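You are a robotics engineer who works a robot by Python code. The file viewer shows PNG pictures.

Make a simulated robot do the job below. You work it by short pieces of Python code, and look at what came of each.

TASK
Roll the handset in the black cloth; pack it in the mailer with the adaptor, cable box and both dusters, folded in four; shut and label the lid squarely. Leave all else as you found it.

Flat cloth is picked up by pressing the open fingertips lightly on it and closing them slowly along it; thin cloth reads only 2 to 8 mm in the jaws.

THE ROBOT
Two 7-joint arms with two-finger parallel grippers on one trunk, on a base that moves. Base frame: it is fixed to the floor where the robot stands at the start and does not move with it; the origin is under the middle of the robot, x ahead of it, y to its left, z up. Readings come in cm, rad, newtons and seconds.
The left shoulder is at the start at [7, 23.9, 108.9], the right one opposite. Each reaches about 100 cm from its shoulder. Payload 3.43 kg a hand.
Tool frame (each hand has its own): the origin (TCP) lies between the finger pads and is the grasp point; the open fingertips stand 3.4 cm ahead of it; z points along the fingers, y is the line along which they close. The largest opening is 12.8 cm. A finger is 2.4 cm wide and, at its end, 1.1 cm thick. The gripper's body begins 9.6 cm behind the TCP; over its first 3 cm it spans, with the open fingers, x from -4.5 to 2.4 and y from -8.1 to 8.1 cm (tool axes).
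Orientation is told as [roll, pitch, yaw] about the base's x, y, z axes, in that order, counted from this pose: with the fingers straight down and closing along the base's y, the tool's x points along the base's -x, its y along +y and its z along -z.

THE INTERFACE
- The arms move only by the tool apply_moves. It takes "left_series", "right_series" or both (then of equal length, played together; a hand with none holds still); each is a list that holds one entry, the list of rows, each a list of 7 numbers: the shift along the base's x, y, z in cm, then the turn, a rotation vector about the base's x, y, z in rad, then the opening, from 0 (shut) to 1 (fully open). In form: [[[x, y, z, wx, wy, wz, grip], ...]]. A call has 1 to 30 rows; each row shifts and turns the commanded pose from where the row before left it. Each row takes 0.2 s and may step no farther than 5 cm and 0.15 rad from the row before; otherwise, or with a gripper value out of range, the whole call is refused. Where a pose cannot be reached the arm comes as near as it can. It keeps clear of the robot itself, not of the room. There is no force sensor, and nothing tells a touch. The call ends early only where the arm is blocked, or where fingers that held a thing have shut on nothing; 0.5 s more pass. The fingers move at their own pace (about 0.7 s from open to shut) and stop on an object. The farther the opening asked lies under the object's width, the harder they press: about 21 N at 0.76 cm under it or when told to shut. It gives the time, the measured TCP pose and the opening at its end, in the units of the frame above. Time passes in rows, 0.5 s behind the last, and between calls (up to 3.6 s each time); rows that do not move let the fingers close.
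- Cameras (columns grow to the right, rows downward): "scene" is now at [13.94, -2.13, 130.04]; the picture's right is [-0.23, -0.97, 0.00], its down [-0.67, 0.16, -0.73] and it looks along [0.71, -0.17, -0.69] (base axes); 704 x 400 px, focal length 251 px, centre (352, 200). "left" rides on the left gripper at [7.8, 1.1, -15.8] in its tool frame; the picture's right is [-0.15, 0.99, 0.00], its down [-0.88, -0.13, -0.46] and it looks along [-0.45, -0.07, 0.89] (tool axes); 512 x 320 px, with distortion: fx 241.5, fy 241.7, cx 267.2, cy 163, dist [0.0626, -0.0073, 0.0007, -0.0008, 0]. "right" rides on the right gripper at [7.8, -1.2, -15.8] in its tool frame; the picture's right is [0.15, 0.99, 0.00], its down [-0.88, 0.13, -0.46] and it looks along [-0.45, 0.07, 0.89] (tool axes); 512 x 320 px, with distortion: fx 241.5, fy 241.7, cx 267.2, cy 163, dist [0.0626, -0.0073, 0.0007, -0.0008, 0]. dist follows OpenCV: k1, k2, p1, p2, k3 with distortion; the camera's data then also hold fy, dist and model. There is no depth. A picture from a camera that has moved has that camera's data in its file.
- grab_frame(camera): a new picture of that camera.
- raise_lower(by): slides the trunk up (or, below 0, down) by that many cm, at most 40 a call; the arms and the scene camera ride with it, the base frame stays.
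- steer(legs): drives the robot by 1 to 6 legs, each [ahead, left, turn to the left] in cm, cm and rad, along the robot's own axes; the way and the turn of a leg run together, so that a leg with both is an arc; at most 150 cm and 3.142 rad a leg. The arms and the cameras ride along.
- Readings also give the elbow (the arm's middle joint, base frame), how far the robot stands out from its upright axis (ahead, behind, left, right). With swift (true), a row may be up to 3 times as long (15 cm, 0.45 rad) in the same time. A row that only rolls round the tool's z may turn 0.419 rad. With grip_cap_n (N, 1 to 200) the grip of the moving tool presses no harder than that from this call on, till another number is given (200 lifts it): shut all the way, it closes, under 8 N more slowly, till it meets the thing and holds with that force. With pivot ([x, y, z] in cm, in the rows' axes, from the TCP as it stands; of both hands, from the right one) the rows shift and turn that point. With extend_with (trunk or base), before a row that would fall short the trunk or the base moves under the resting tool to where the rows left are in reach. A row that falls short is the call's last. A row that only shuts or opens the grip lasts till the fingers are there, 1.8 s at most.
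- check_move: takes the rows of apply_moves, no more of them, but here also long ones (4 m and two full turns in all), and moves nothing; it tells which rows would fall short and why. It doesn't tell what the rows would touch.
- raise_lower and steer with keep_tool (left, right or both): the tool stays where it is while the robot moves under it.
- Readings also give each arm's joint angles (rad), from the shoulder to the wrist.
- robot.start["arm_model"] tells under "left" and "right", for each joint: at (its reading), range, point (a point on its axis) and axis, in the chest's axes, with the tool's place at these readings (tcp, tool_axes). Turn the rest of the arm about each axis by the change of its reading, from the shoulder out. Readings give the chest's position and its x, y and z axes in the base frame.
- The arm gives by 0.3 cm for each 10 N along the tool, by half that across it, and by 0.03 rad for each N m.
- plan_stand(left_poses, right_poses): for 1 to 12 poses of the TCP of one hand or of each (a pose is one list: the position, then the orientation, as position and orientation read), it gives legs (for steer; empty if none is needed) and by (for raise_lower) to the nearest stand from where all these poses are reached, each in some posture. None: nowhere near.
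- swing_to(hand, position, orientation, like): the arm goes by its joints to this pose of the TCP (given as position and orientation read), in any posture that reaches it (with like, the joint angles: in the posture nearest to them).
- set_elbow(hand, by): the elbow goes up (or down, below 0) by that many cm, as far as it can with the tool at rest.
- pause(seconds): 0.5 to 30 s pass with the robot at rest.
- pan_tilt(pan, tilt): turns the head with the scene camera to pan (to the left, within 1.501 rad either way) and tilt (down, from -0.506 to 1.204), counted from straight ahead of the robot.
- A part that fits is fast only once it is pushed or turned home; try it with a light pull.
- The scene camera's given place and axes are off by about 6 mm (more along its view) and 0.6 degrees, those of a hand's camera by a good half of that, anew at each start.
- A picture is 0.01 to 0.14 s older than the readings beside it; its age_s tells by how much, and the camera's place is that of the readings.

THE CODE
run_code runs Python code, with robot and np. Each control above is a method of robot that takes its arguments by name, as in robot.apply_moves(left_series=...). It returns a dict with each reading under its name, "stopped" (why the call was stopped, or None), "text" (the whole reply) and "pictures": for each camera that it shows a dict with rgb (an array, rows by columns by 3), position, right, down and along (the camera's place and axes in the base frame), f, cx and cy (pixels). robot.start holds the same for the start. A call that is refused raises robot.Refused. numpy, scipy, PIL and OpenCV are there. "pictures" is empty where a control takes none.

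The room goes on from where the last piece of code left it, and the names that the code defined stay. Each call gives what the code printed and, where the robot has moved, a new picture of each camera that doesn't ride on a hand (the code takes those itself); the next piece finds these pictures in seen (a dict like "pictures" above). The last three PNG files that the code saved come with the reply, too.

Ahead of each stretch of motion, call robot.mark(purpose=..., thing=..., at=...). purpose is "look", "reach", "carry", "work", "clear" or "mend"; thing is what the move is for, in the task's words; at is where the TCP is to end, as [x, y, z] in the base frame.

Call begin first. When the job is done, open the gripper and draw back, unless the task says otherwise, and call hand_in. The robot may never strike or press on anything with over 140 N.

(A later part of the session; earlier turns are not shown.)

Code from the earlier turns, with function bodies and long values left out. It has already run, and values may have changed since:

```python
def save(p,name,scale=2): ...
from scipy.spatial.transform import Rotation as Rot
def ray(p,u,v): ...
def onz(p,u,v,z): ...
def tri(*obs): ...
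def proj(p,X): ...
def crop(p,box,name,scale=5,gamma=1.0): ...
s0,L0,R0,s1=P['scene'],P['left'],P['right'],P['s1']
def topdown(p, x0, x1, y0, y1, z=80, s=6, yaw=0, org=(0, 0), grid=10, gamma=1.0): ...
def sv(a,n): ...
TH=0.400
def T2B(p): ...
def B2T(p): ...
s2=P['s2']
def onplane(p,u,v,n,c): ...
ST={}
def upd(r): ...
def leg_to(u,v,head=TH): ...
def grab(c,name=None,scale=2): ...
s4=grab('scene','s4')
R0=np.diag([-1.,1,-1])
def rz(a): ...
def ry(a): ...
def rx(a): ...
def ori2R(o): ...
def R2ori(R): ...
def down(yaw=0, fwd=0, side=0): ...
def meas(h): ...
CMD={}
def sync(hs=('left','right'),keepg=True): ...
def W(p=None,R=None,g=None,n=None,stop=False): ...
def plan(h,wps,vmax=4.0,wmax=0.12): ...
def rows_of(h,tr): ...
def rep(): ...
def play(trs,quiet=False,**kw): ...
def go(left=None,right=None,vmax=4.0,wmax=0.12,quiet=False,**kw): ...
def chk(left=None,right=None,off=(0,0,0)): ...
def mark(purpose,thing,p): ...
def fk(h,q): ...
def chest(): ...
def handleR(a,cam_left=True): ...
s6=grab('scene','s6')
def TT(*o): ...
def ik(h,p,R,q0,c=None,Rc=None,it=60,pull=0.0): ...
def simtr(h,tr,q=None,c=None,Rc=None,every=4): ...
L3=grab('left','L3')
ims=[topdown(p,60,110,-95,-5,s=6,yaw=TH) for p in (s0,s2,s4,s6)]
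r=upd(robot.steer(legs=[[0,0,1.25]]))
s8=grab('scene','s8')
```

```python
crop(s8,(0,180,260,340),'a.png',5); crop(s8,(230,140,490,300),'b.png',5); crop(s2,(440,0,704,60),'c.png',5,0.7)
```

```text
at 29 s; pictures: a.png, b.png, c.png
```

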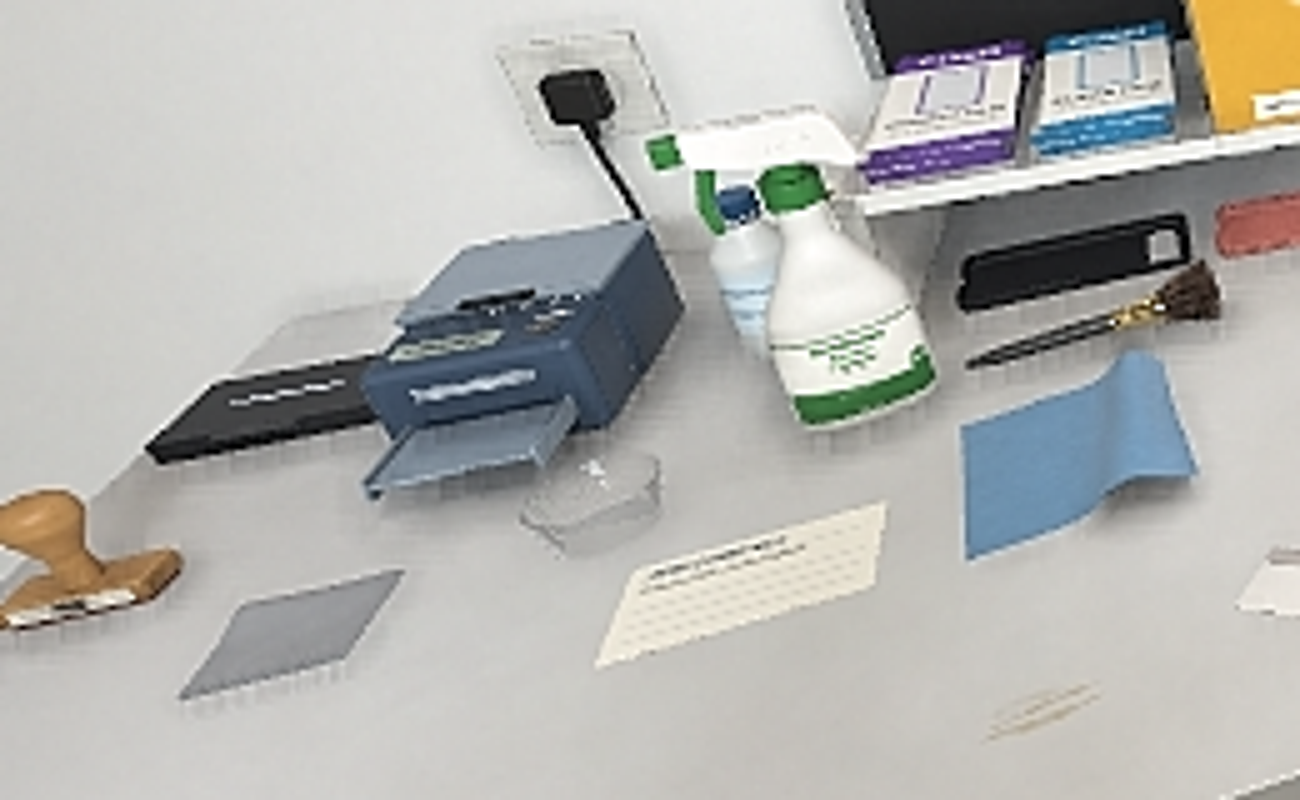

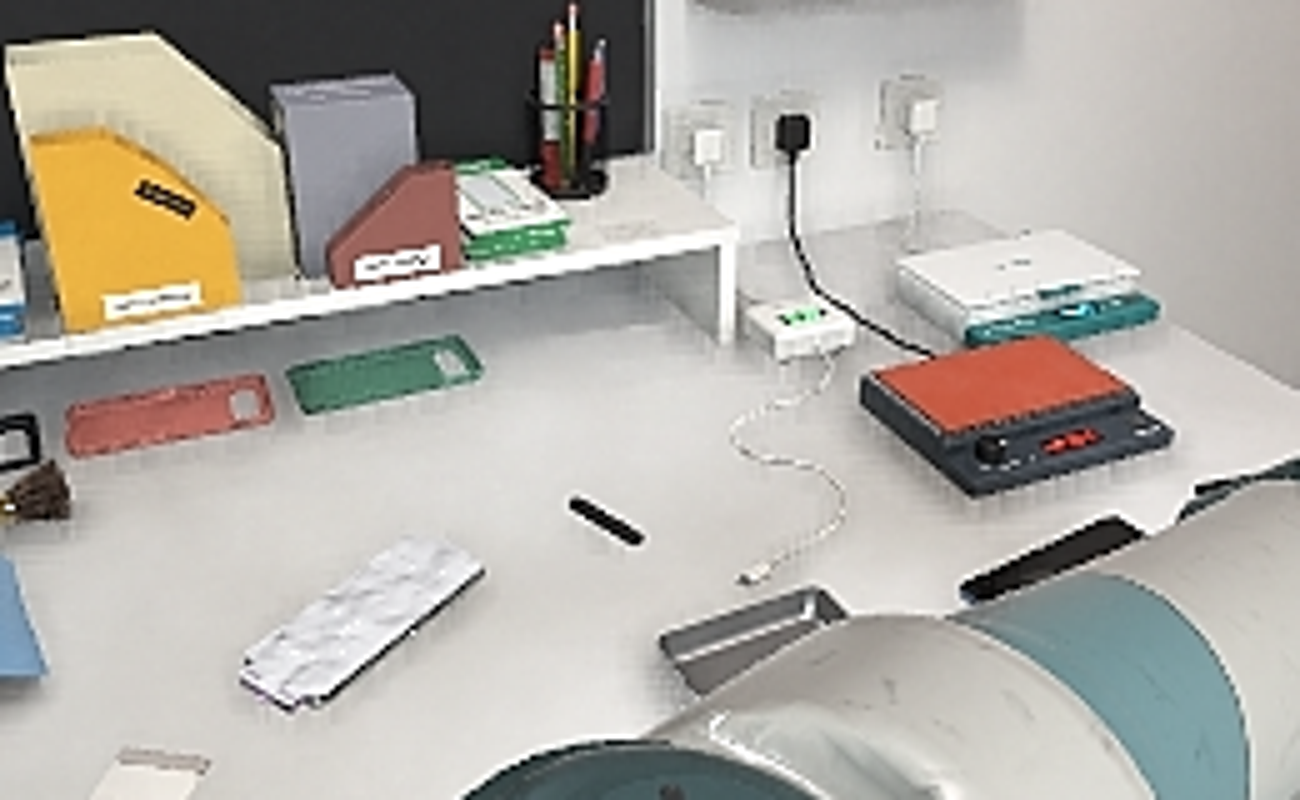

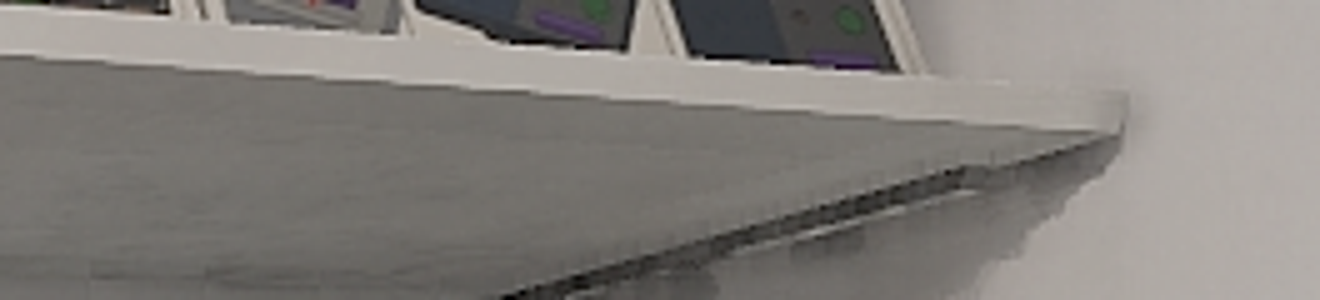

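```python
def base(): 
    x,y,hd=ST['robot x, y, heading'];return np.r_[B2T([x,y,0])[:2],0],hd-TH
b,hd=base();Rb=rz(np.degrees(hd))
# left hand: pose from which it will look behind the mailer (robot axes)
Rlook=down(-70,10,-30)
tgt=b+Rb@np.array([55,8,97.]);Rt=Rb@Rlook
tr=plan('left',[W(tgt,Rt,8)],wmax=0.135)
simtr('left',tr)
```

```text
0 [-39.94 119.41  74.14] [ 1.35  0.74 -2.16  2.08 -0.3  -1.39  0.53] 0.0 0.0 el [-74.94 103.61  99.9 ] wr [-47.08  98.17  81.53]
4 [-36.24 114.65  81.88] [ 1.6   0.78 -2.01  2.28  0.35 -1.22  0.48] 0.0 0.0 el [-75.87 104.26 108.44] wr [-44.71  98.37  96.73]
8 [-31.76 108.89  91.24] [ 1.86  0.77 -1.87  2.21  1.24 -0.96  0.31] 0.0 0.0 el [-75.73 103.4  117.39] wr [-42.54 102.03 111.09]
12 [-29.   105.34  97.  ] [ 1.9   0.75 -1.77  2.08  1.76 -0.94  0.14] 0.0 0.0 el [-75.02 103.24 119.27] wr [-41.33 105.06 117.13]
at 29 s; pictures: none, as the robot has not moved
```

```python
mark("look","handset and cable box",[63,0,97])
play({'left':tr})
r=upd(robot.pan_tilt(pan=-0.3,tilt=0.7))
lg=leg_to(6,-6);print(lg)
r=upd(robot.steer(legs=[lg])); print(r['stopped']); sync(); rep()
s9=grab('scene','s9');L4=grab('left','L4');R2=grab('right','R2')
```

```text
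rows 13
 left: p=[-29.01 105.39  96.89] err=[-0.01  0.04 -0.11] rot_err=[-0.12  0.12 -0.23] g=8.0 elbow=[-75.23 103.25 118.9 ] q=[1.894, 0.761, -1.745, 2.093, 1.752, -0.953, 0.14]
 right: p=[ 4.62 79.91 98.6 ] err=[ 0.07 -0.05 -0.02] rot_err=[ 0.09  0.09 -0.11] g=12.8 elbow=[ 28.08  55.88 117.  ] q=[1.984, 1.148, -1.614, 2.321, -1.218, 1.696, -1.948]
 base [-38.47  50.57] 1.255 chest z 108.85 t 32.8
[2.975874320359247, -76.85262969146105, -1.255]
None
 left: p=[61.55  1.83 96.94] err=[0. 0. 0.] rot_err=[0. 0. 0.] g=8.0 elbow=[ 44.86  44.98 118.9 ] q=[1.894, 0.761, -1.745, 2.094, 1.752, -0.953, 0.141]
 right: p=[ 48.11 -38.15  98.59] err=[0. 0. 0.] rot_err=[0. 0. 0.] g=12.8 elbow=[ 32.83 -67.95 117.  ] q=[1.984, 1.148, -1.614, 2.321, -1.218, 1.696, -1.948]
 base [ 6.56 -6.18] 0.007 chest z 108.85 t 39.5
at 40 s; pictures: scene, s9.png, L4.png, R2.png
```

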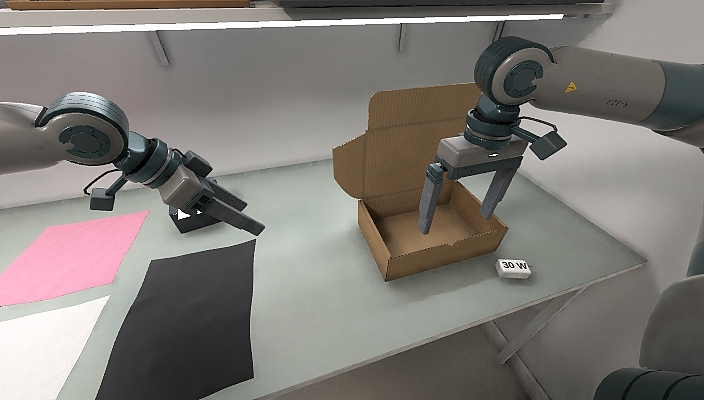

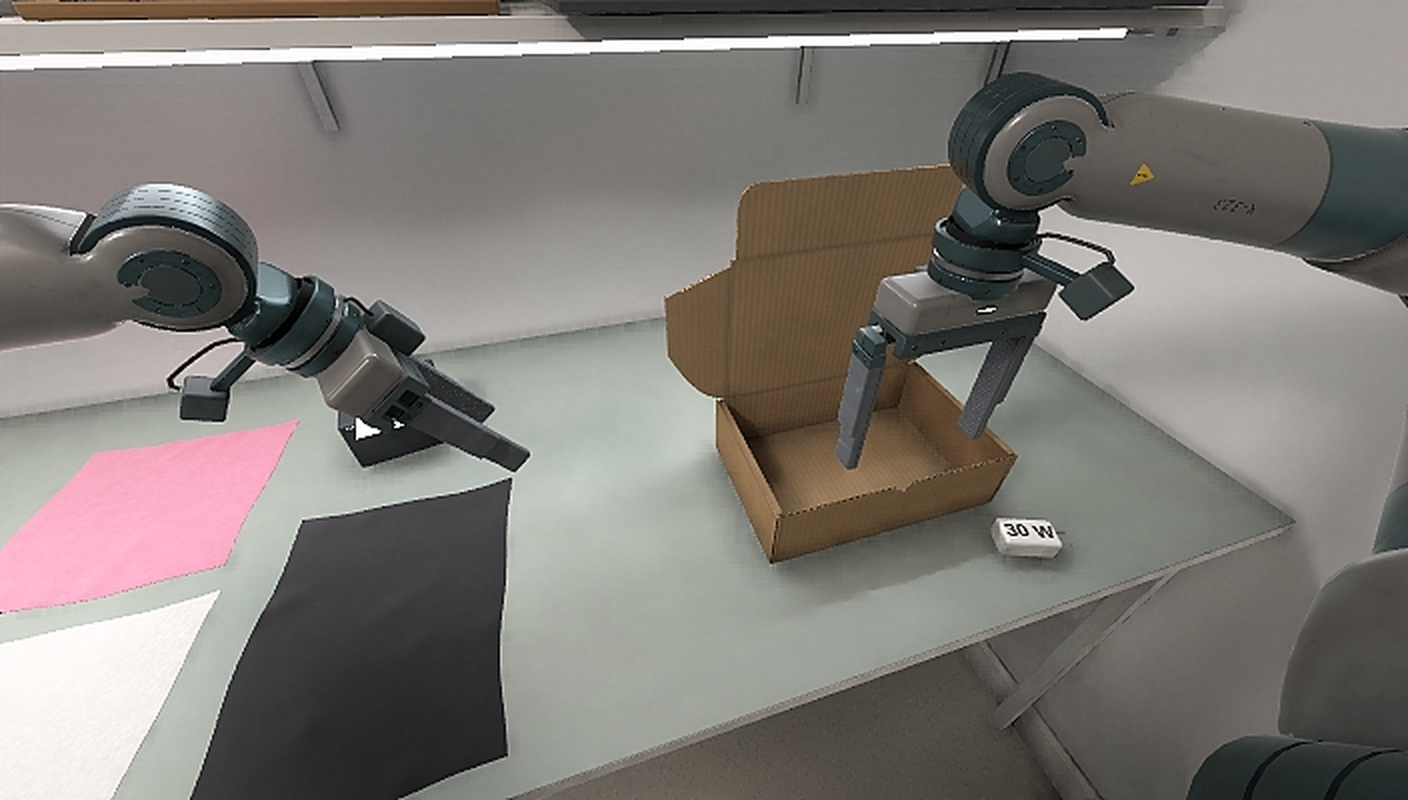

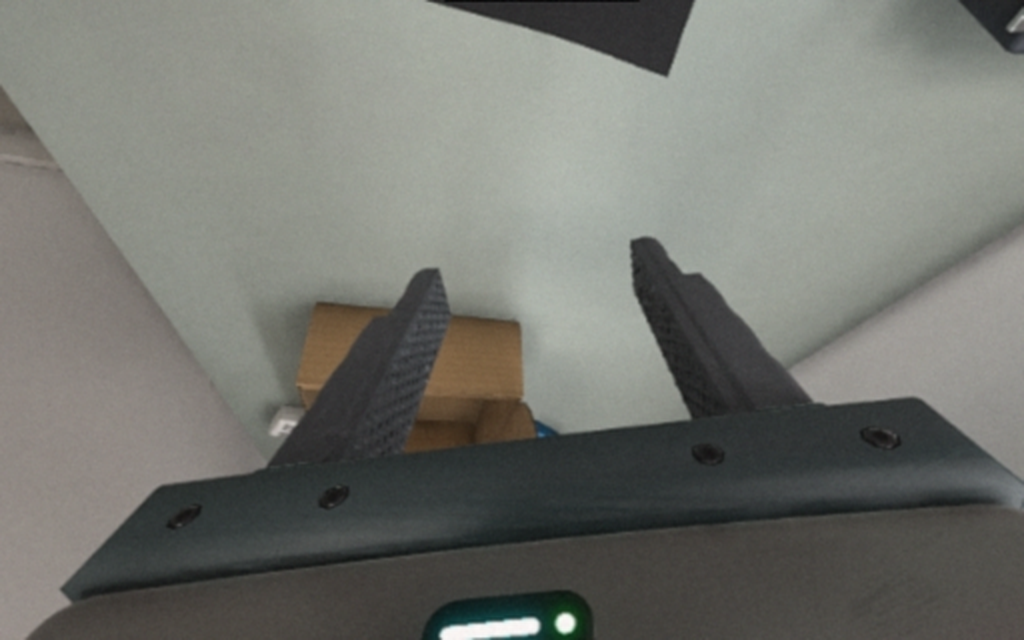

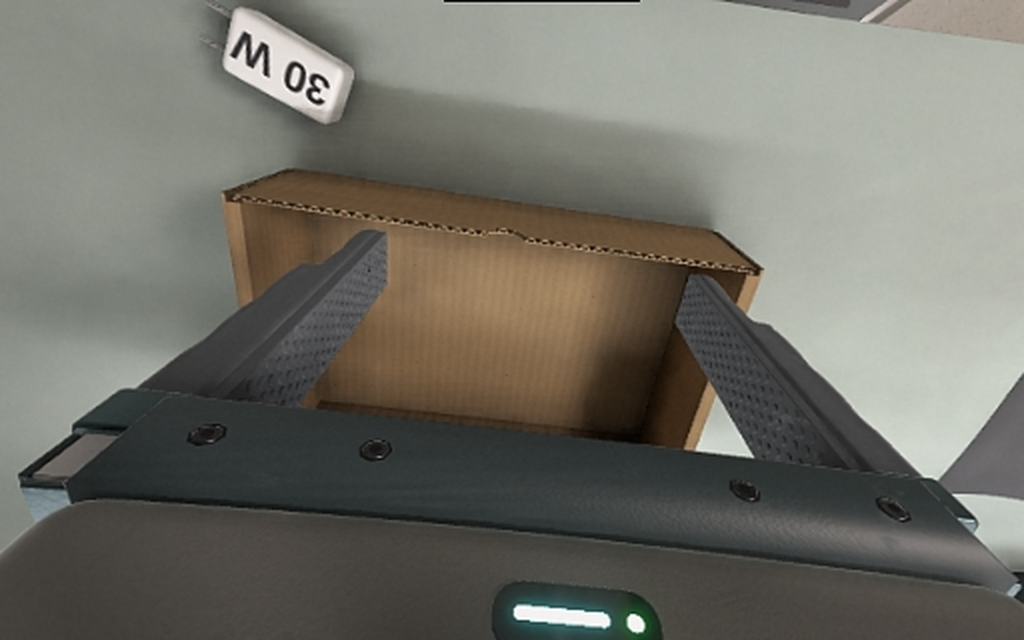

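```python
crop(s9,(320,70,560,300),'a.png',5,0.8); crop(s1,(490,50,704,330),'b.png',4,0.8); crop(s2,(370,190,600,400),'c.png',5,0.8)
```

```text
at 40 s; pictures: a.png, b.png, c.png
```

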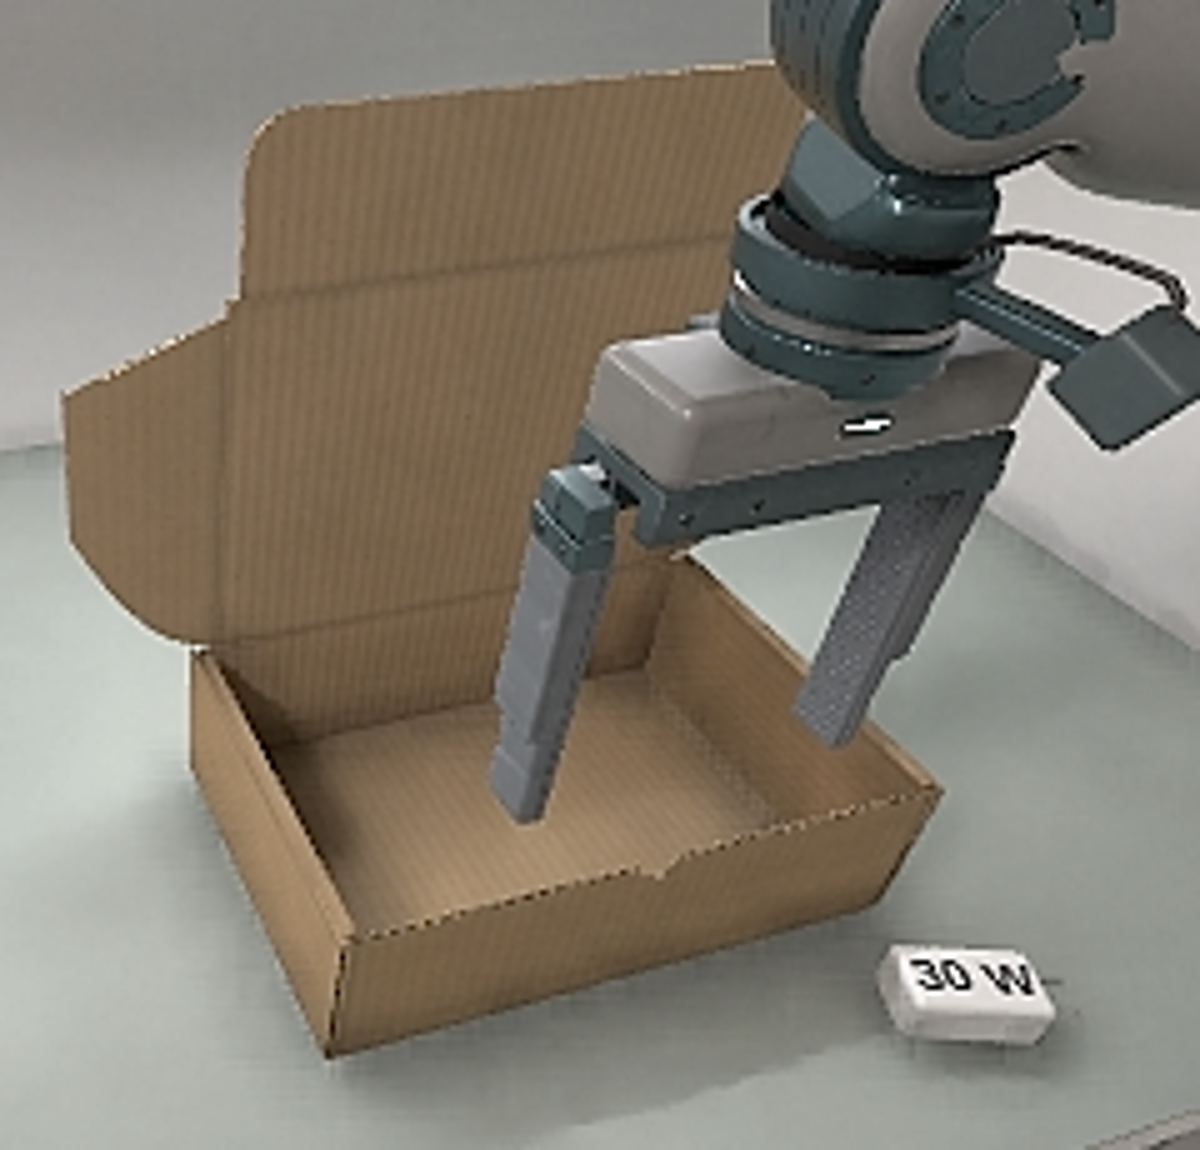

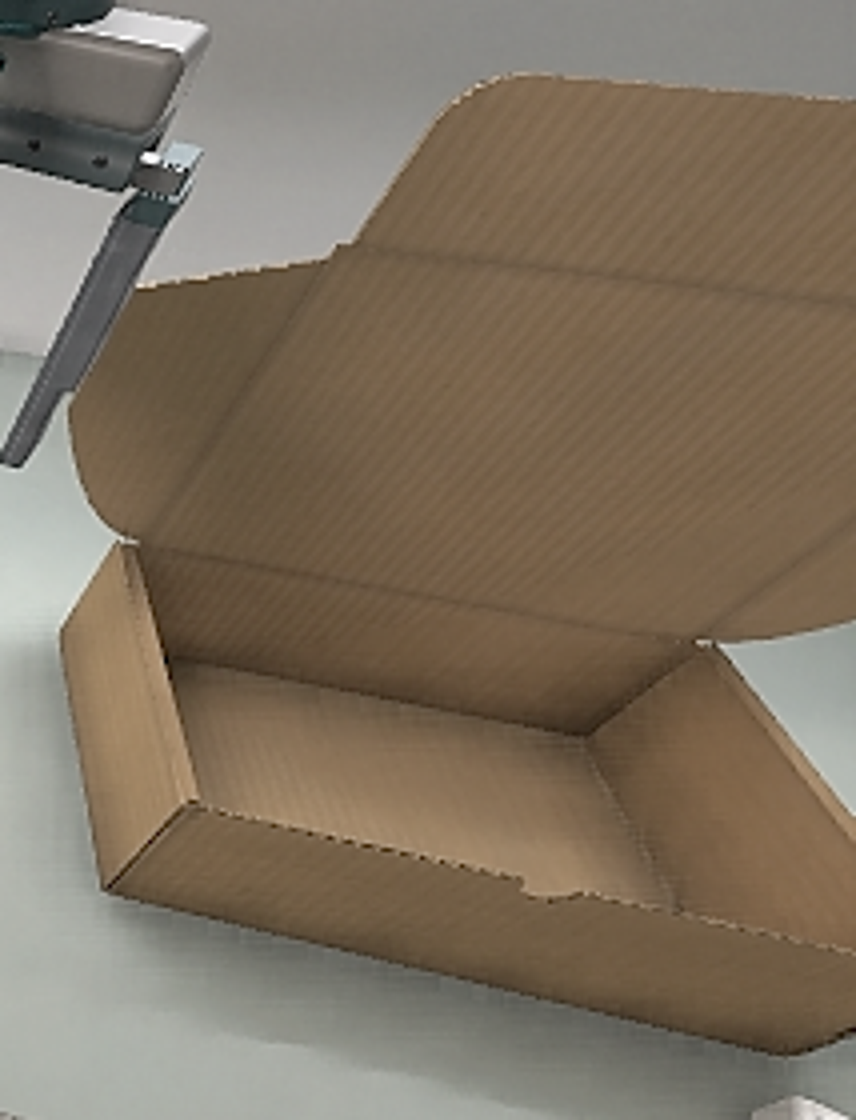

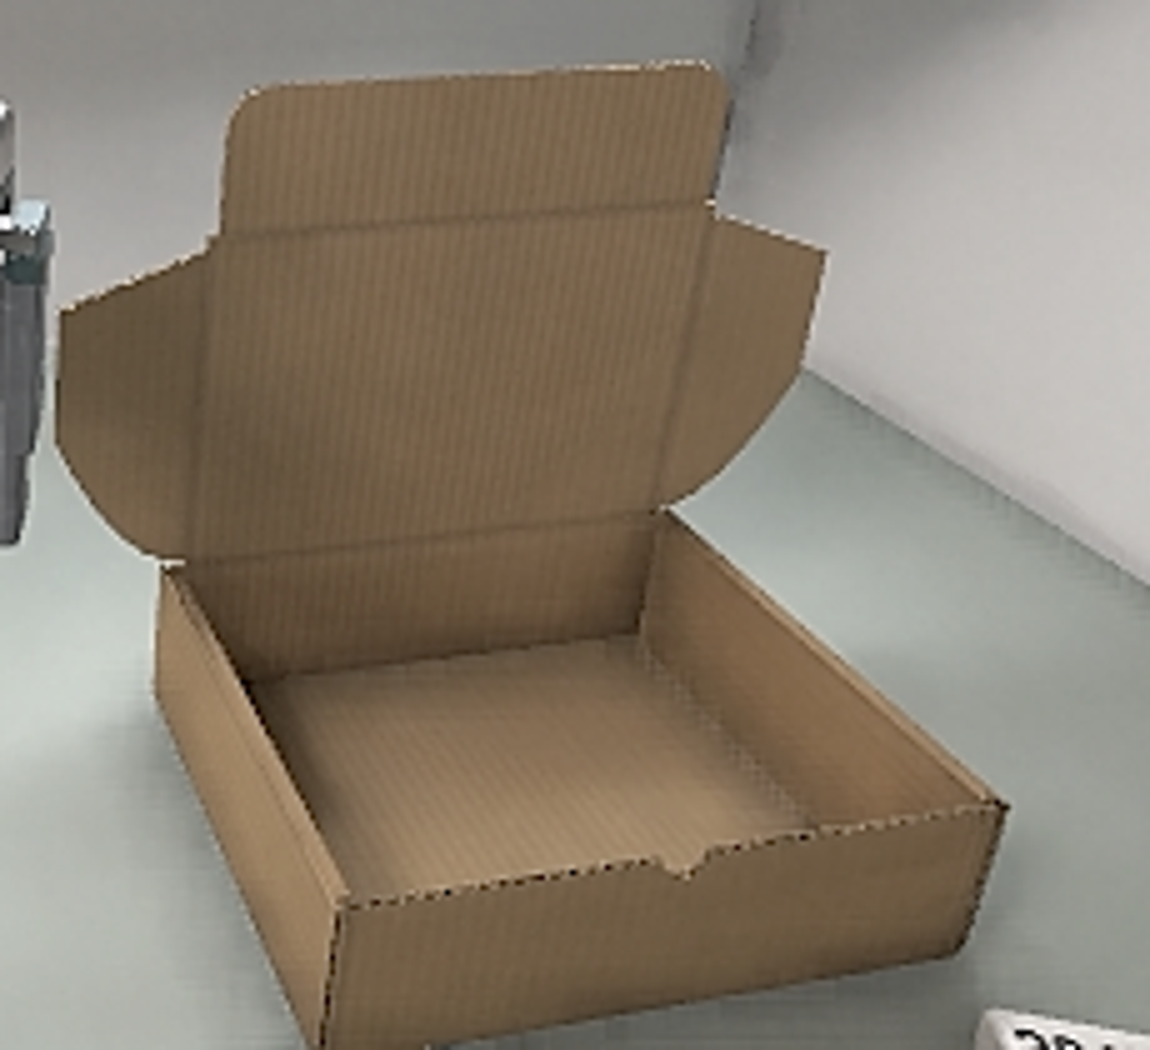

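```python
f0=lambda x,y:(s0,230+x/4,30+y/4); f9=lambda x,y:(s9,320+x/5,70+y/5); f1=lambda x,y:(s1,490+x/4,50+y/4); f2=lambda x,y:(s2,370+x/5,190+y/5); f6=lambda x,y:(s6,x/2,y/2); f4=lambda x,y:(s4,x/2,y/2)
pts=dict(
FLtop=[f0(366,730),f9(345,942),f1(188,803),f2(338,908),f4(712,514),(R2,381.5,135.5)],
FRtop=[f0(728,550),f9(944,790),f2(1012,805),f4(845,435),(R2,111,96)],
FLbot=[f0(373,824),f9(328,1058),f1(104,890),f4(712,566),(R2,358,115.5)],
FRbot=[f0(709,636),f9(875,905),f1(795,1056),f2(960,953),(R2,146,84)],
BLtop=[f0(212,570),f9(192,652),f1(120,543),f2(162,568),f6(1220,258)],
BLbot=[f0(228,655),f9(192,772),f1(60,630),f2(155,695),f6(1188,299)],
BRtop=[f0(553,440),f9(690,557),f1(713,645),f2(670,510)],
lidL=[f0(170,290),f9(228,303),f1(337,246),f2(208,240),f6(1310,146)],
wingL=[f0(56,381),f9(62,397),f2(60,315),f6(1246,159),f4(576,372)],
wingL2=[f0(92,497),f9(70,545),f2(56,445),f6(1211,215)],
wingR=[f0(624,222),f2(827,252)],
lidR=[f0(548,197),f2(716,205)],
tuckL=[f0(185,130),f9(290,107),f1(510,73),f2(260,88),f6(1385,82)],
)
for k,o in pts.items(): print(k,*TT(*o))
print('blue',B2T(onz(L4,272,214,82)),B2T(onz(L4,279,217,80)))
```

```text
FLtop [ 48.15 -25.24  88.85] [0.21 0.04 0.13 0.2  0.34 0.09]
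FRtop [ 48.09 -54.55  88.65] [0.17 0.13 0.34 0.3  0.35]
FLbot [ 48.11 -25.1   80.46] [0.08 0.13 0.17 0.18 0.08]
FRbot [ 47.94 -54.23  81.03] [0.12 0.16 0.2  0.23 0.33]
BLtop [ 67.59 -25.06  88.35] [0.09 0.03 0.16 0.06 0.08]
BLbot [ 67.45 -24.93  80.29] [0.44 0.46 0.38 0.23 0.17]
BRtop [ 68.01 -55.16  88.05] [0.25 0.2  0.42 0.08]
lidL [ 69.67 -27.13 106.29] [0.18 0.1  0.31 0.06 0.51]
wingL [ 67.88 -18.97 103.94] [0.05 0.05 0.25 0.21 0.13]
wingL2 [ 68.27 -19.18  95.8 ] [0.35 0.14 0.16 0.6 ]
wingR [ 67.   -60.29 104.31] [0.09 0.09]
lidR [ 67.41 -53.44 107.25] [0.14 0.14]
tuckL [ 67.95 -28.66 114.87] [0.35 0.17 0.44 0.24 0.45]
blue [ 77.57 -49.35  82.  ] [ 82.34 -57.13  80.  ]
at 40 s; pictures: none, as the robot has not moved
```

```python
tr=plan('left',[W([74,-3,95],down(-85,5,-42)),W([82,-12,94],down(-95,0,-47))])
simtr('left',tr,every=2)
mark("look","handset and cable box",[82,-12,94])
play({'left':tr})
L5=grab('left','L5')
```

```text
0 [63.21  1.27 96.67] [ 1.86  0.74 -1.73  2.02  1.78 -0.94  0.04] 0.0 0.0 el [ 45.69  44.38 117.94] wr [ 59.29  13.45 116.51]
2 [68.57 -0.52 95.82] [ 1.75  0.69 -1.68  1.82  1.89 -0.91 -0.27] 0.0 0.0 el [ 47.88  42.42 114.96] wr [ 65.45  13.53 114.53]
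4 [74. -3. 95.] [ 1.65  0.59 -1.6   1.58  2.01 -0.94 -0.59] 0.0 0.0 el [ 50.55  38.91 111.71] wr [ 71.95  12.74 112.47]
6 [78.8  -7.85 94.39] [ 1.58  0.42 -1.53  1.29  2.1  -1.01 -0.85] 0.0 0.0 el [ 53.7   32.37 109.4 ] wr [ 77.94   8.86 111.03]
8 [ 82. -12.  94.] [ 1.55  0.27 -1.48  1.04  2.14 -1.09 -1.04] 0.0 0.0 el [ 55.47  26.13 108.17] wr [ 82.     5.26 110.1 ]
rows 9
 left: p=[ 82.01 -12.07  94.07] err=[ 0.01 -0.07  0.07] rot_err=[ 0.3   0.01 -0.03] g=8.0 elbow=[ 55.4   26.52 108.3 ] q=[1.546, 0.279, -1.466, 1.068, 2.126, -1.093, -1.016]
 right: p=[ 48.12 -38.15  98.59] err=[ 0.01 -0.    0.  ] rot_err=[0.   0.   0.11] g=12.8 elbow=[ 32.83 -67.95 117.1 ] q=[1.984, 1.15, -1.613, 2.325, -1.218, 1.696, -1.946]
 base [ 6.56 -6.18] 0.007 chest z 108.9 t 42.6
at 43 s; pictures: scene, L5.png
```

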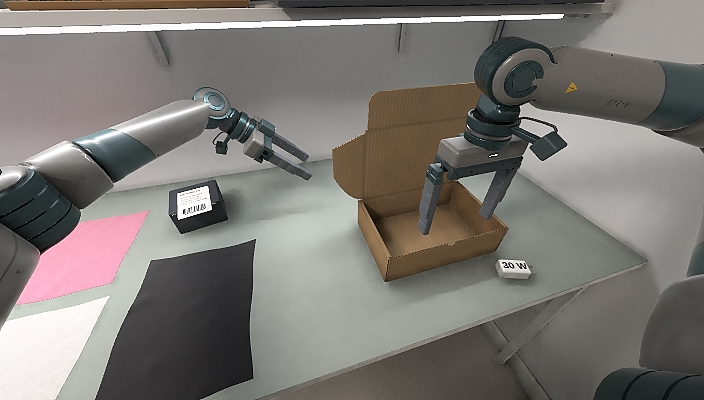

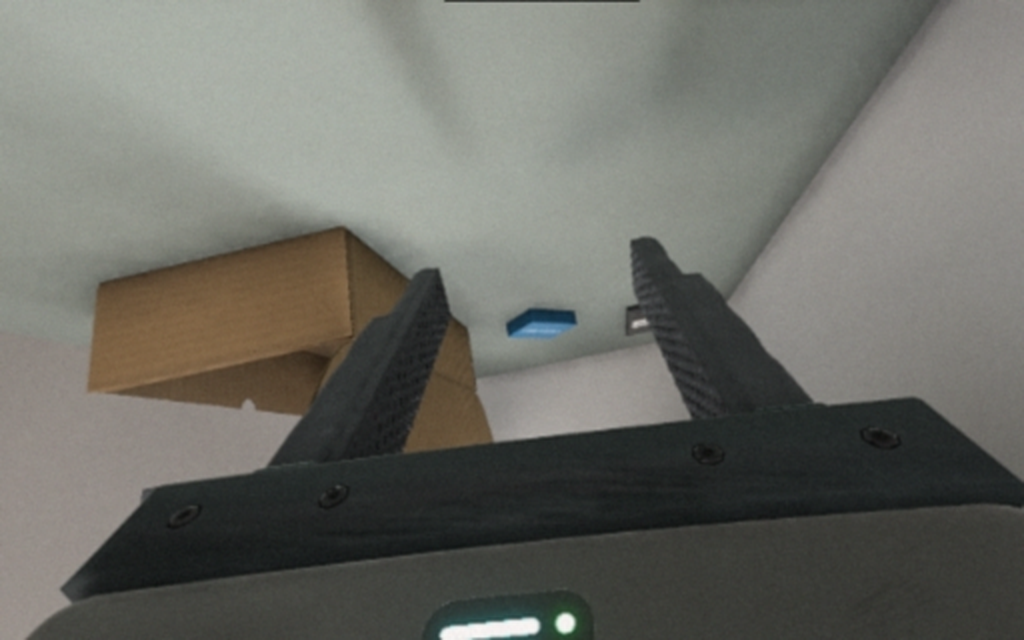

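```python
crop(L5,(235,135,355,185),'a.png',10,0.8)
for n,uv in dict(b1=(253.5,162),b2=(264,154),b3=(287.5,155.5),d1=(313,153.5),d2=(313,167)).items(): print(n,B2T(onz(L5,*uv,80)),B2T(onz(L5,*uv,82)))
print(B2T(L5['position']))
```

```text
b1 [ 73.31 -56.25  80.  ] [ 74.39 -49.97  82.  ]
b2 [ 77.03 -51.67  80.  ] [ 77.73 -45.87  82.  ]
b3 [ 82.53 -56.98  80.  ] [ 82.67 -50.63  82.  ]
d1 [ 89.42 -60.11  80.  ] [ 88.85 -53.44  82.  ]
d2 [ 89.71 -75.55  80.  ] [ 89.1  -67.29  82.  ]
[83.84  4.69 99.43]
at 43 s; pictures: a.png
```

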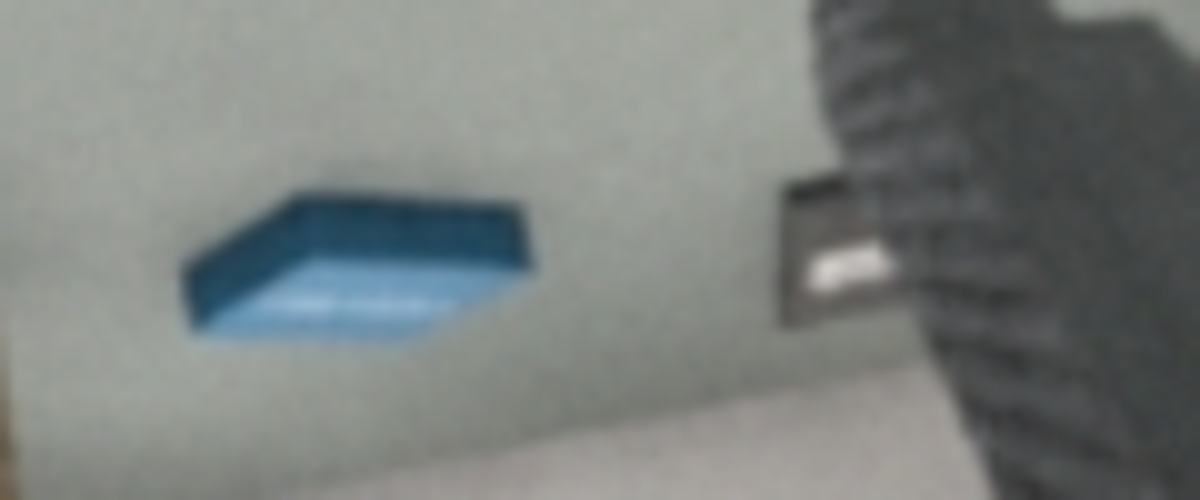

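```python
mark("reach","mailer",[48.3,-40,87.9])
trl=plan('left',[W([70,2,96],down(-90,0,-25)),W([52,22,99],down(-90),5)])
trr=plan('right',[W([48.3,-40,94.5],down(90),4.5),W([48.3,-40,87.9],n=4)],wmax=0.14)
simtr('left',trl);simtr('right',trr)
play({'left':trl,'right':trr})
R3=grab('right','R3')
```

```text
0 [ 80.78 -10.57  94.2 ] [ 1.56  0.31 -1.49  1.13  2.11 -1.09 -0.97] 0.0 0.0 el [ 55.11  27.98 108.84] wr [ 80.75   6.03 110.97]
4 [72.23 -0.56 95.63] [ 1.74  0.55 -1.64  1.55  2.   -1.18 -0.65] 0.0 0.0 el [ 51.13  37.21 115.09] wr [ 72.18  10.78 116.32]
8 [62.3  10.62 97.28] [ 1.91  0.76 -1.73  1.91  1.93 -1.35 -0.47] 0.0 0.0 el [ 44.66  45.07 119.54] wr [ 62.31  16.23 120.21]
12 [53.06 20.83 98.82] [ 2.06  0.97 -1.78  2.18  1.92 -1.56 -0.4 ] 0.0 0.0 el [ 37.19  51.24 120.97] wr [ 53.06  21.42 122.42]
13 [52. 22. 99.] [ 2.08  1.   -1.78  2.21  1.92 -1.59 -0.39] 0.0 0.0 el [ 36.25  51.88 120.97] wr [ 52.    22.01 122.6 ]
0 [ 48.12 -38.22  98.46] [ 1.97  1.15 -1.61  2.32 -1.23  1.7  -2.02] 0.0 0.0 el [ 32.97 -68.01 116.76] wr [ 48.17 -38.26 122.05]
4 [ 48.17 -38.75  97.86] [ 1.93  1.16 -1.59  2.32 -1.25  1.7  -2.48] 0.0 0.0 el [ 32.69 -68.31 115.92] wr [ 48.22 -38.78 121.45]
8 [ 48.24 -39.43  96.94] [ 1.67  1.17 -1.3   2.32 -1.29  1.81 -3.  ] 0.0 0.03 el [ 33.36 -68.51 111.78] wr [ 48.26 -39.43 120.52]
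12 [ 48.29 -39.92  95.49] [ 1.21  1.08 -0.76  2.32 -1.34  2.01 -3.  ] 0.9 0.41 el [ 35.66 -66.9  103.17] wr [ 48.45 -39.94 119.09]
16 [ 48.3  -40.    91.18] [ 1.12  1.12 -0.8   2.36 -1.46  1.96 -3.  ] 0.0 0.52 el [ 33.88 -67.66 101.73] wr [ 48.29 -39.98 114.77]
18 [ 48.3 -40.   87.9] [ 1.2   1.18 -1.03  2.37 -1.53  1.81 -3.  ] 0.0 0.55 el [ 32.37 -68.72 103.47] wr [ 48.29 -39.98 111.49]
rows 19
 left: p=[59.54 13.71 97.81] err=[ 7.54 -8.29 -1.19] rot_err=[-10.2    0.21   0.14] g=6.52 elbow=[ 42.34  47.24 120.4 ] q=[1.965, 0.831, -1.749, 2.002, 1.932, -1.405, -0.435]
 right: p=[ 48.05 -39.32  96.99] err=[-0.25  0.68  9.09] rot_err=[  0.04   0.17 -25.6 ] g=7.3 elbow=[ 35.69 -67.09 105.7 ] q=[1.321, 1.093, -0.845, 2.334, -1.293, 2.009, -2.998]
 base [ 6.56 -6.18] 0.007 chest z 108.94 t 46.7
at 47 s; pictures: scene, R3.png
```

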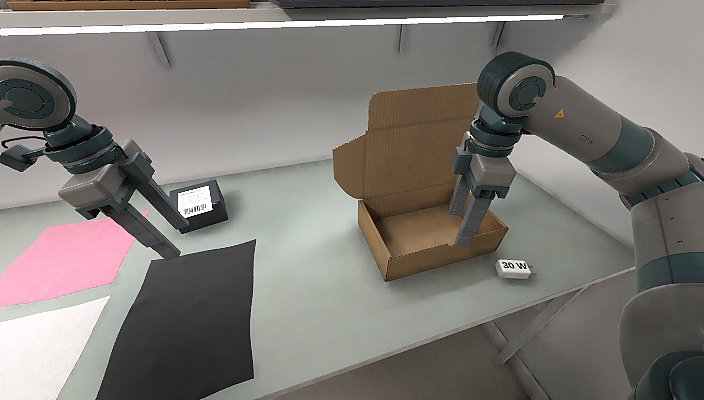

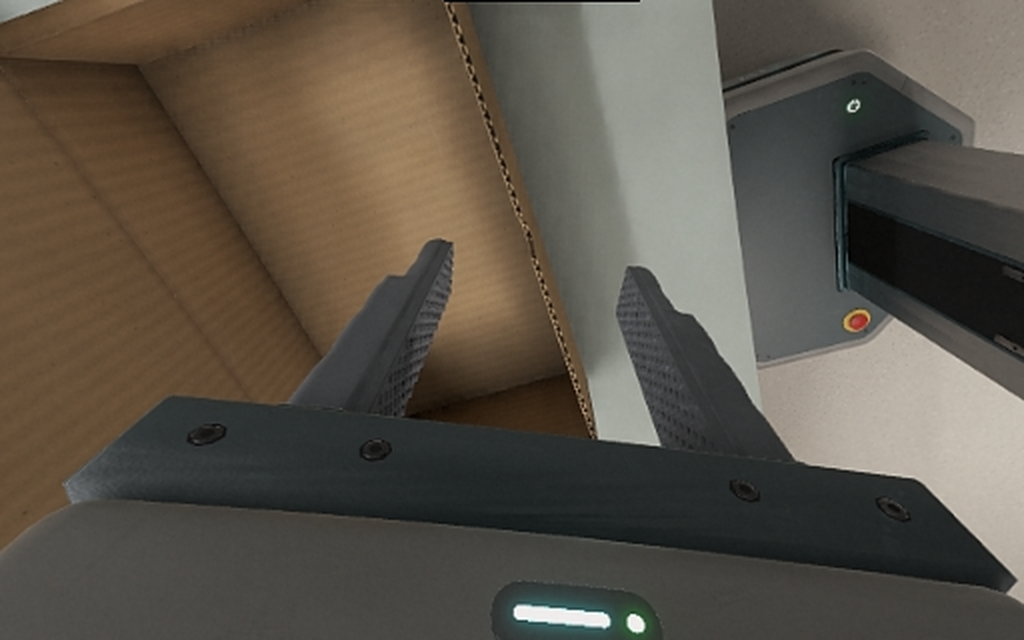

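```python
def play(trs,quiet=False,check=True,**kw):
    n=max(len(t) for t in trs.values())
    trs={h:t+[t[-1]]*(n-len(t)) for h,t in trs.items()}
    if check:
        idx=list(range(n)) if n<=30 else sorted(set(np.linspace(0,n-1,30).round().astype(int)))
        r=robot.check_move(**{h+'_series':[rows_of(h,[t[i] for i in idx])] for h,t in trs.items()})
        if 'every row is in reach' not in r['text'] or 'short' in r['text']:
            print('NOT PLAYED:',r['text']);raise RuntimeError('reach')
    nch=int(np.ceil(n/30)); sz=int(np.ceil(n/nch))
    for i in range(0,n,sz):
        a={h+'_series':[rows_of(h,t[i:i+sz])] for h,t in trs.items()}
        r=upd(robot.apply_moves(**a,**kw)); ST['last']=r['text']
        for h,t in trs.items(): CMD[h]=list(t[i:i+sz][-1])
        bad=any(np.linalg.norm(meas(h)[0]-CMD[h][0])>1.5 or Rot.from_matrix(meas(h)[1]@CMD[h][1].T).magnitude()>0.08 for h in trs)
        extra=[l for l in r['text'].split('\n') if l.split(':')[0] not in robot.start]
        if extra: print(extra)
        if r['stopped'] or bad:
            print('STOPPED',r['stopped']);rep();sync(list(trs));raise RuntimeError('stopped')
    if not quiet: print('rows',n);rep()
    return True
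print({k:ST[k] for k in ST if k not in robot.start})
sync(keepg=False)
yaw0=np.degrees(Rot.from_matrix(CMD['right'][1]@R0).as_euler('xyz'));print(yaw0)
trl=plan('left',[W([52,22,99],down(-90),5,n=6)])
trr=plan('right',[W([48.2,-39.6,96],down(-10),5.5),W([48.3,-40,93.8],down(-90),4.5),W([48.3,-40,87.9],n=4)],wmax=0.15)
print(len(trr));simtr('right',trr)
print('column',B2T(onz(R3,424,82,30)),B2T(onz(R3,424,143,30)),B2T(onz(R3,424,82,20)),B2T(onz(R3,424,143,20)), B2T(onz(R3,487,62,28)),B2T(onz(R3,436,26,28)))
```

```text
{'taken': '', "left joints allow a turn about the tool's z of": [2.618, -3.84], 'cut short': 'leg 1', 'right hand out of reach, approached as far as the arm can': 'row 10 (row 10: joint 6, 7 at its end (1 is at the shoulder); short by 0.3 cm and 0.087 rad)', "right joints allow a turn about the tool's z of": [6.109, 0.0]}
[ 0.17  0.   64.4 ]
28
0 [ 48.06 -39.33  96.94] [ 1.63  1.17 -1.25  2.32 -1.29  1.83 -3.  ] 0.0 0.0 el [ 33.49 -68.36 111.1 ] wr [ 48.12 -39.36 120.53]
4 [ 48.11 -39.42  96.65] [ 1.67  1.18 -1.31  2.32 -1.29  1.8  -2.58] 0.0 0.0 el [ 33.09 -68.52 111.75] wr [ 48.15 -39.46 120.24]
8 [ 48.18 -39.54  96.23] [ 1.72  1.19 -1.38  2.33 -1.3   1.77 -2.04] 0.0 0.0 el [ 32.67 -68.68 112.42] wr [ 48.19 -39.56 119.82]
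12 [ 48.22 -39.67  95.78] [ 1.75  1.19 -1.44  2.33 -1.31  1.74 -1.55] 0.0 0.0 el [ 32.35 -68.8  112.82] wr [ 48.23 -39.67 119.38]
16 [ 48.26 -39.83  95.35] [ 1.78  1.2  -1.48  2.33 -1.32  1.72 -1.  ] 0.0 0.0 el [ 32.04 -68.92 113.1 ] wr [ 48.27 -39.83 118.94]
20 [ 48.29 -39.96  94.66] [ 1.79  1.21 -1.52  2.33 -1.34  1.7  -0.55] 0.0 0.0 el [ 31.8  -69.03 113.09] wr [ 48.31 -39.97 118.25]
24 [ 48.3  -40.    92.76] [ 1.76  1.21 -1.54  2.34 -1.38  1.67 -0.42] 0.0 0.0 el [ 31.64 -69.17 112.42] wr [ 48.31 -40.01 116.35]
27 [ 48.3 -40.   87.9] [ 1.67  1.22 -1.6   2.36 -1.5   1.59 -0.42] 0.0 0.0 el [ 31.52 -69.35 110.58] wr [ 48.31 -40.01 111.49]
column [  1.55 -19.13  30.  ] [ 1.76  2.89 30.  ] [ -3.8  -15.79  20.  ] [-3.57  8.89 20.  ] [-17.52 -18.65  28.  ] [ -2.73 -33.89  28.  ]
at 47 s; pictures: none, as the robot has not moved
```

```python
def upd(r):
    for k in list(ST):
        if k not in robot.start and k!='last': del ST[k]
    for k,v in r.items():
        if k not in('pictures','text'): ST[k]=v
    return r
p0,Rr0,g0=CMD['right']
trr=[];a=0
for d in (0.2,0.36,0.4,0.4,0.36,0.26):
    a+=d; trr.append((p0,Rr0@rz(np.degrees(a)),max(5.0,g0-a*1.2)))
sv_=CMD['right'];CMD['right']=list(trr[-1])
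print(np.degrees(Rot.from_matrix(trr[-1][1]@R0).as_euler('xyz')))
trr+=plan('right',[W([48.3,-40,93.8],down(-90),4.5),W([48.3,-40,87.9],n=4)],wmax=0.15);CMD['right']=sv_
mark("reach","mailer",[48.3,-40,87.9])
play({'left':trl,'right':trr})
R3=grab('right','R3')
```

```text
[ -0.07   0.16 -49.05]
["left joints allow a turn about the tool's z of: [2.618, -3.491]", "right joints allow a turn about the tool's z of: [3.316, -2.443]"]
rows 17
 left: p=[52.01 22.   99.  ] err=[0.01 0.   0.  ] rot_err=[-0.11 -0.29 -0.13] g=4.92 elbow=[ 36.03  52.08 120.9 ] q=[2.079, 1.0, -1.772, 2.217, 1.916, -1.588, -0.387]
 right: p=[ 48.34 -39.98  87.84] err=[ 0.04  0.02 -0.06] rot_err=[-0.23  0.29  0.39] g=4.6 elbow=[ 31.84 -69.26 107.79] q=[1.473, 1.216, -1.361, 2.372, -1.508, 1.681, -0.415]
 base [ 6.56 -6.18] 0.007 chest z 108.87 t 51.1
at 51 s; pictures: scene, R3.png
```

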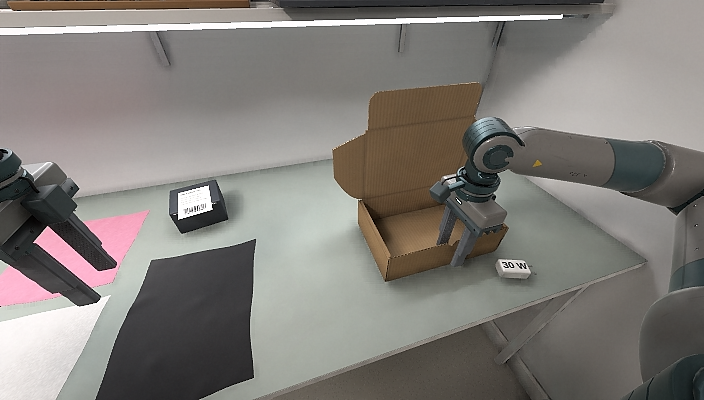

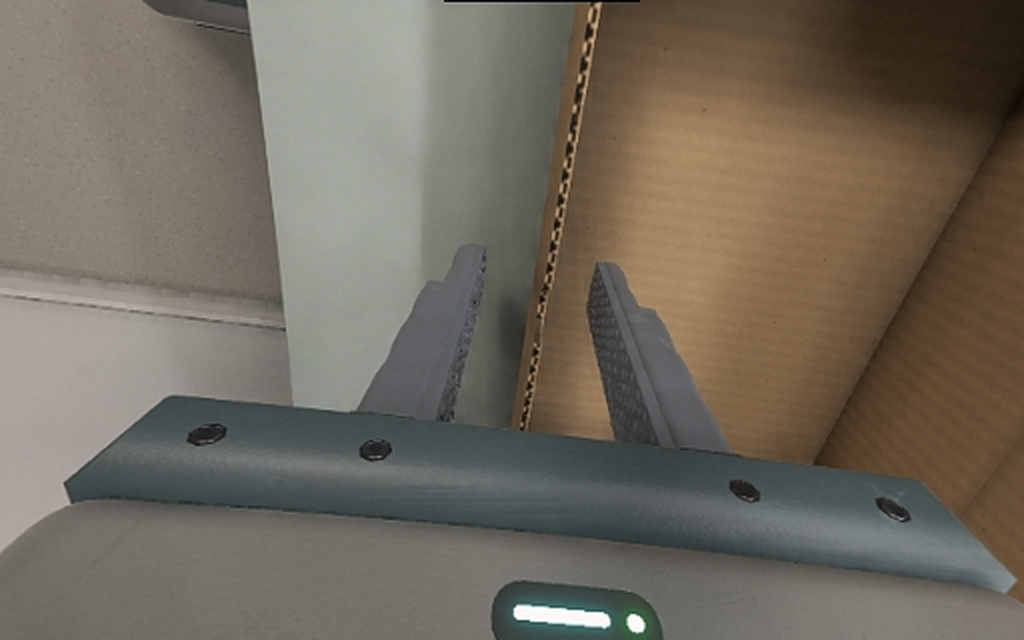

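```python
mark("carry","mailer",[44.3,-18,88.0])
go(right=[W(g=0,n=1),W(n=2,stop=True),W([44.3,-18,88.0],n=11)])
R4=grab('right','R4');s10=grab('scene','s10')
```

```text
["right joints allow a turn about the tool's z of: [2.618, -3.316]"]
rows 14
 left: p=[52.   22.01 98.94] err=[ 0.    0.01 -0.06] rot_err=[-0.12 -0.29 -0.24] g=4.92 elbow=[ 35.99  51.99 121.1 ] q=[2.091, 0.998, -1.785, 2.218, 1.92, -1.581, -0.387]
 right: p=[ 44.33 -17.94  87.98] err=[ 0.03  0.06 -0.02] rot_err=[-0.23  0.4   0.1 ] g=0.28 elbow=[ 51.54 -50.67 108.  ] q=[1.538, 0.576, -1.424, 2.459, -1.485, 1.676, 0.319]
 base [ 6.56 -6.18] 0.007 chest z 108.79 t 55.5
at 56 s; pictures: scene, R4.png, s10.png
```

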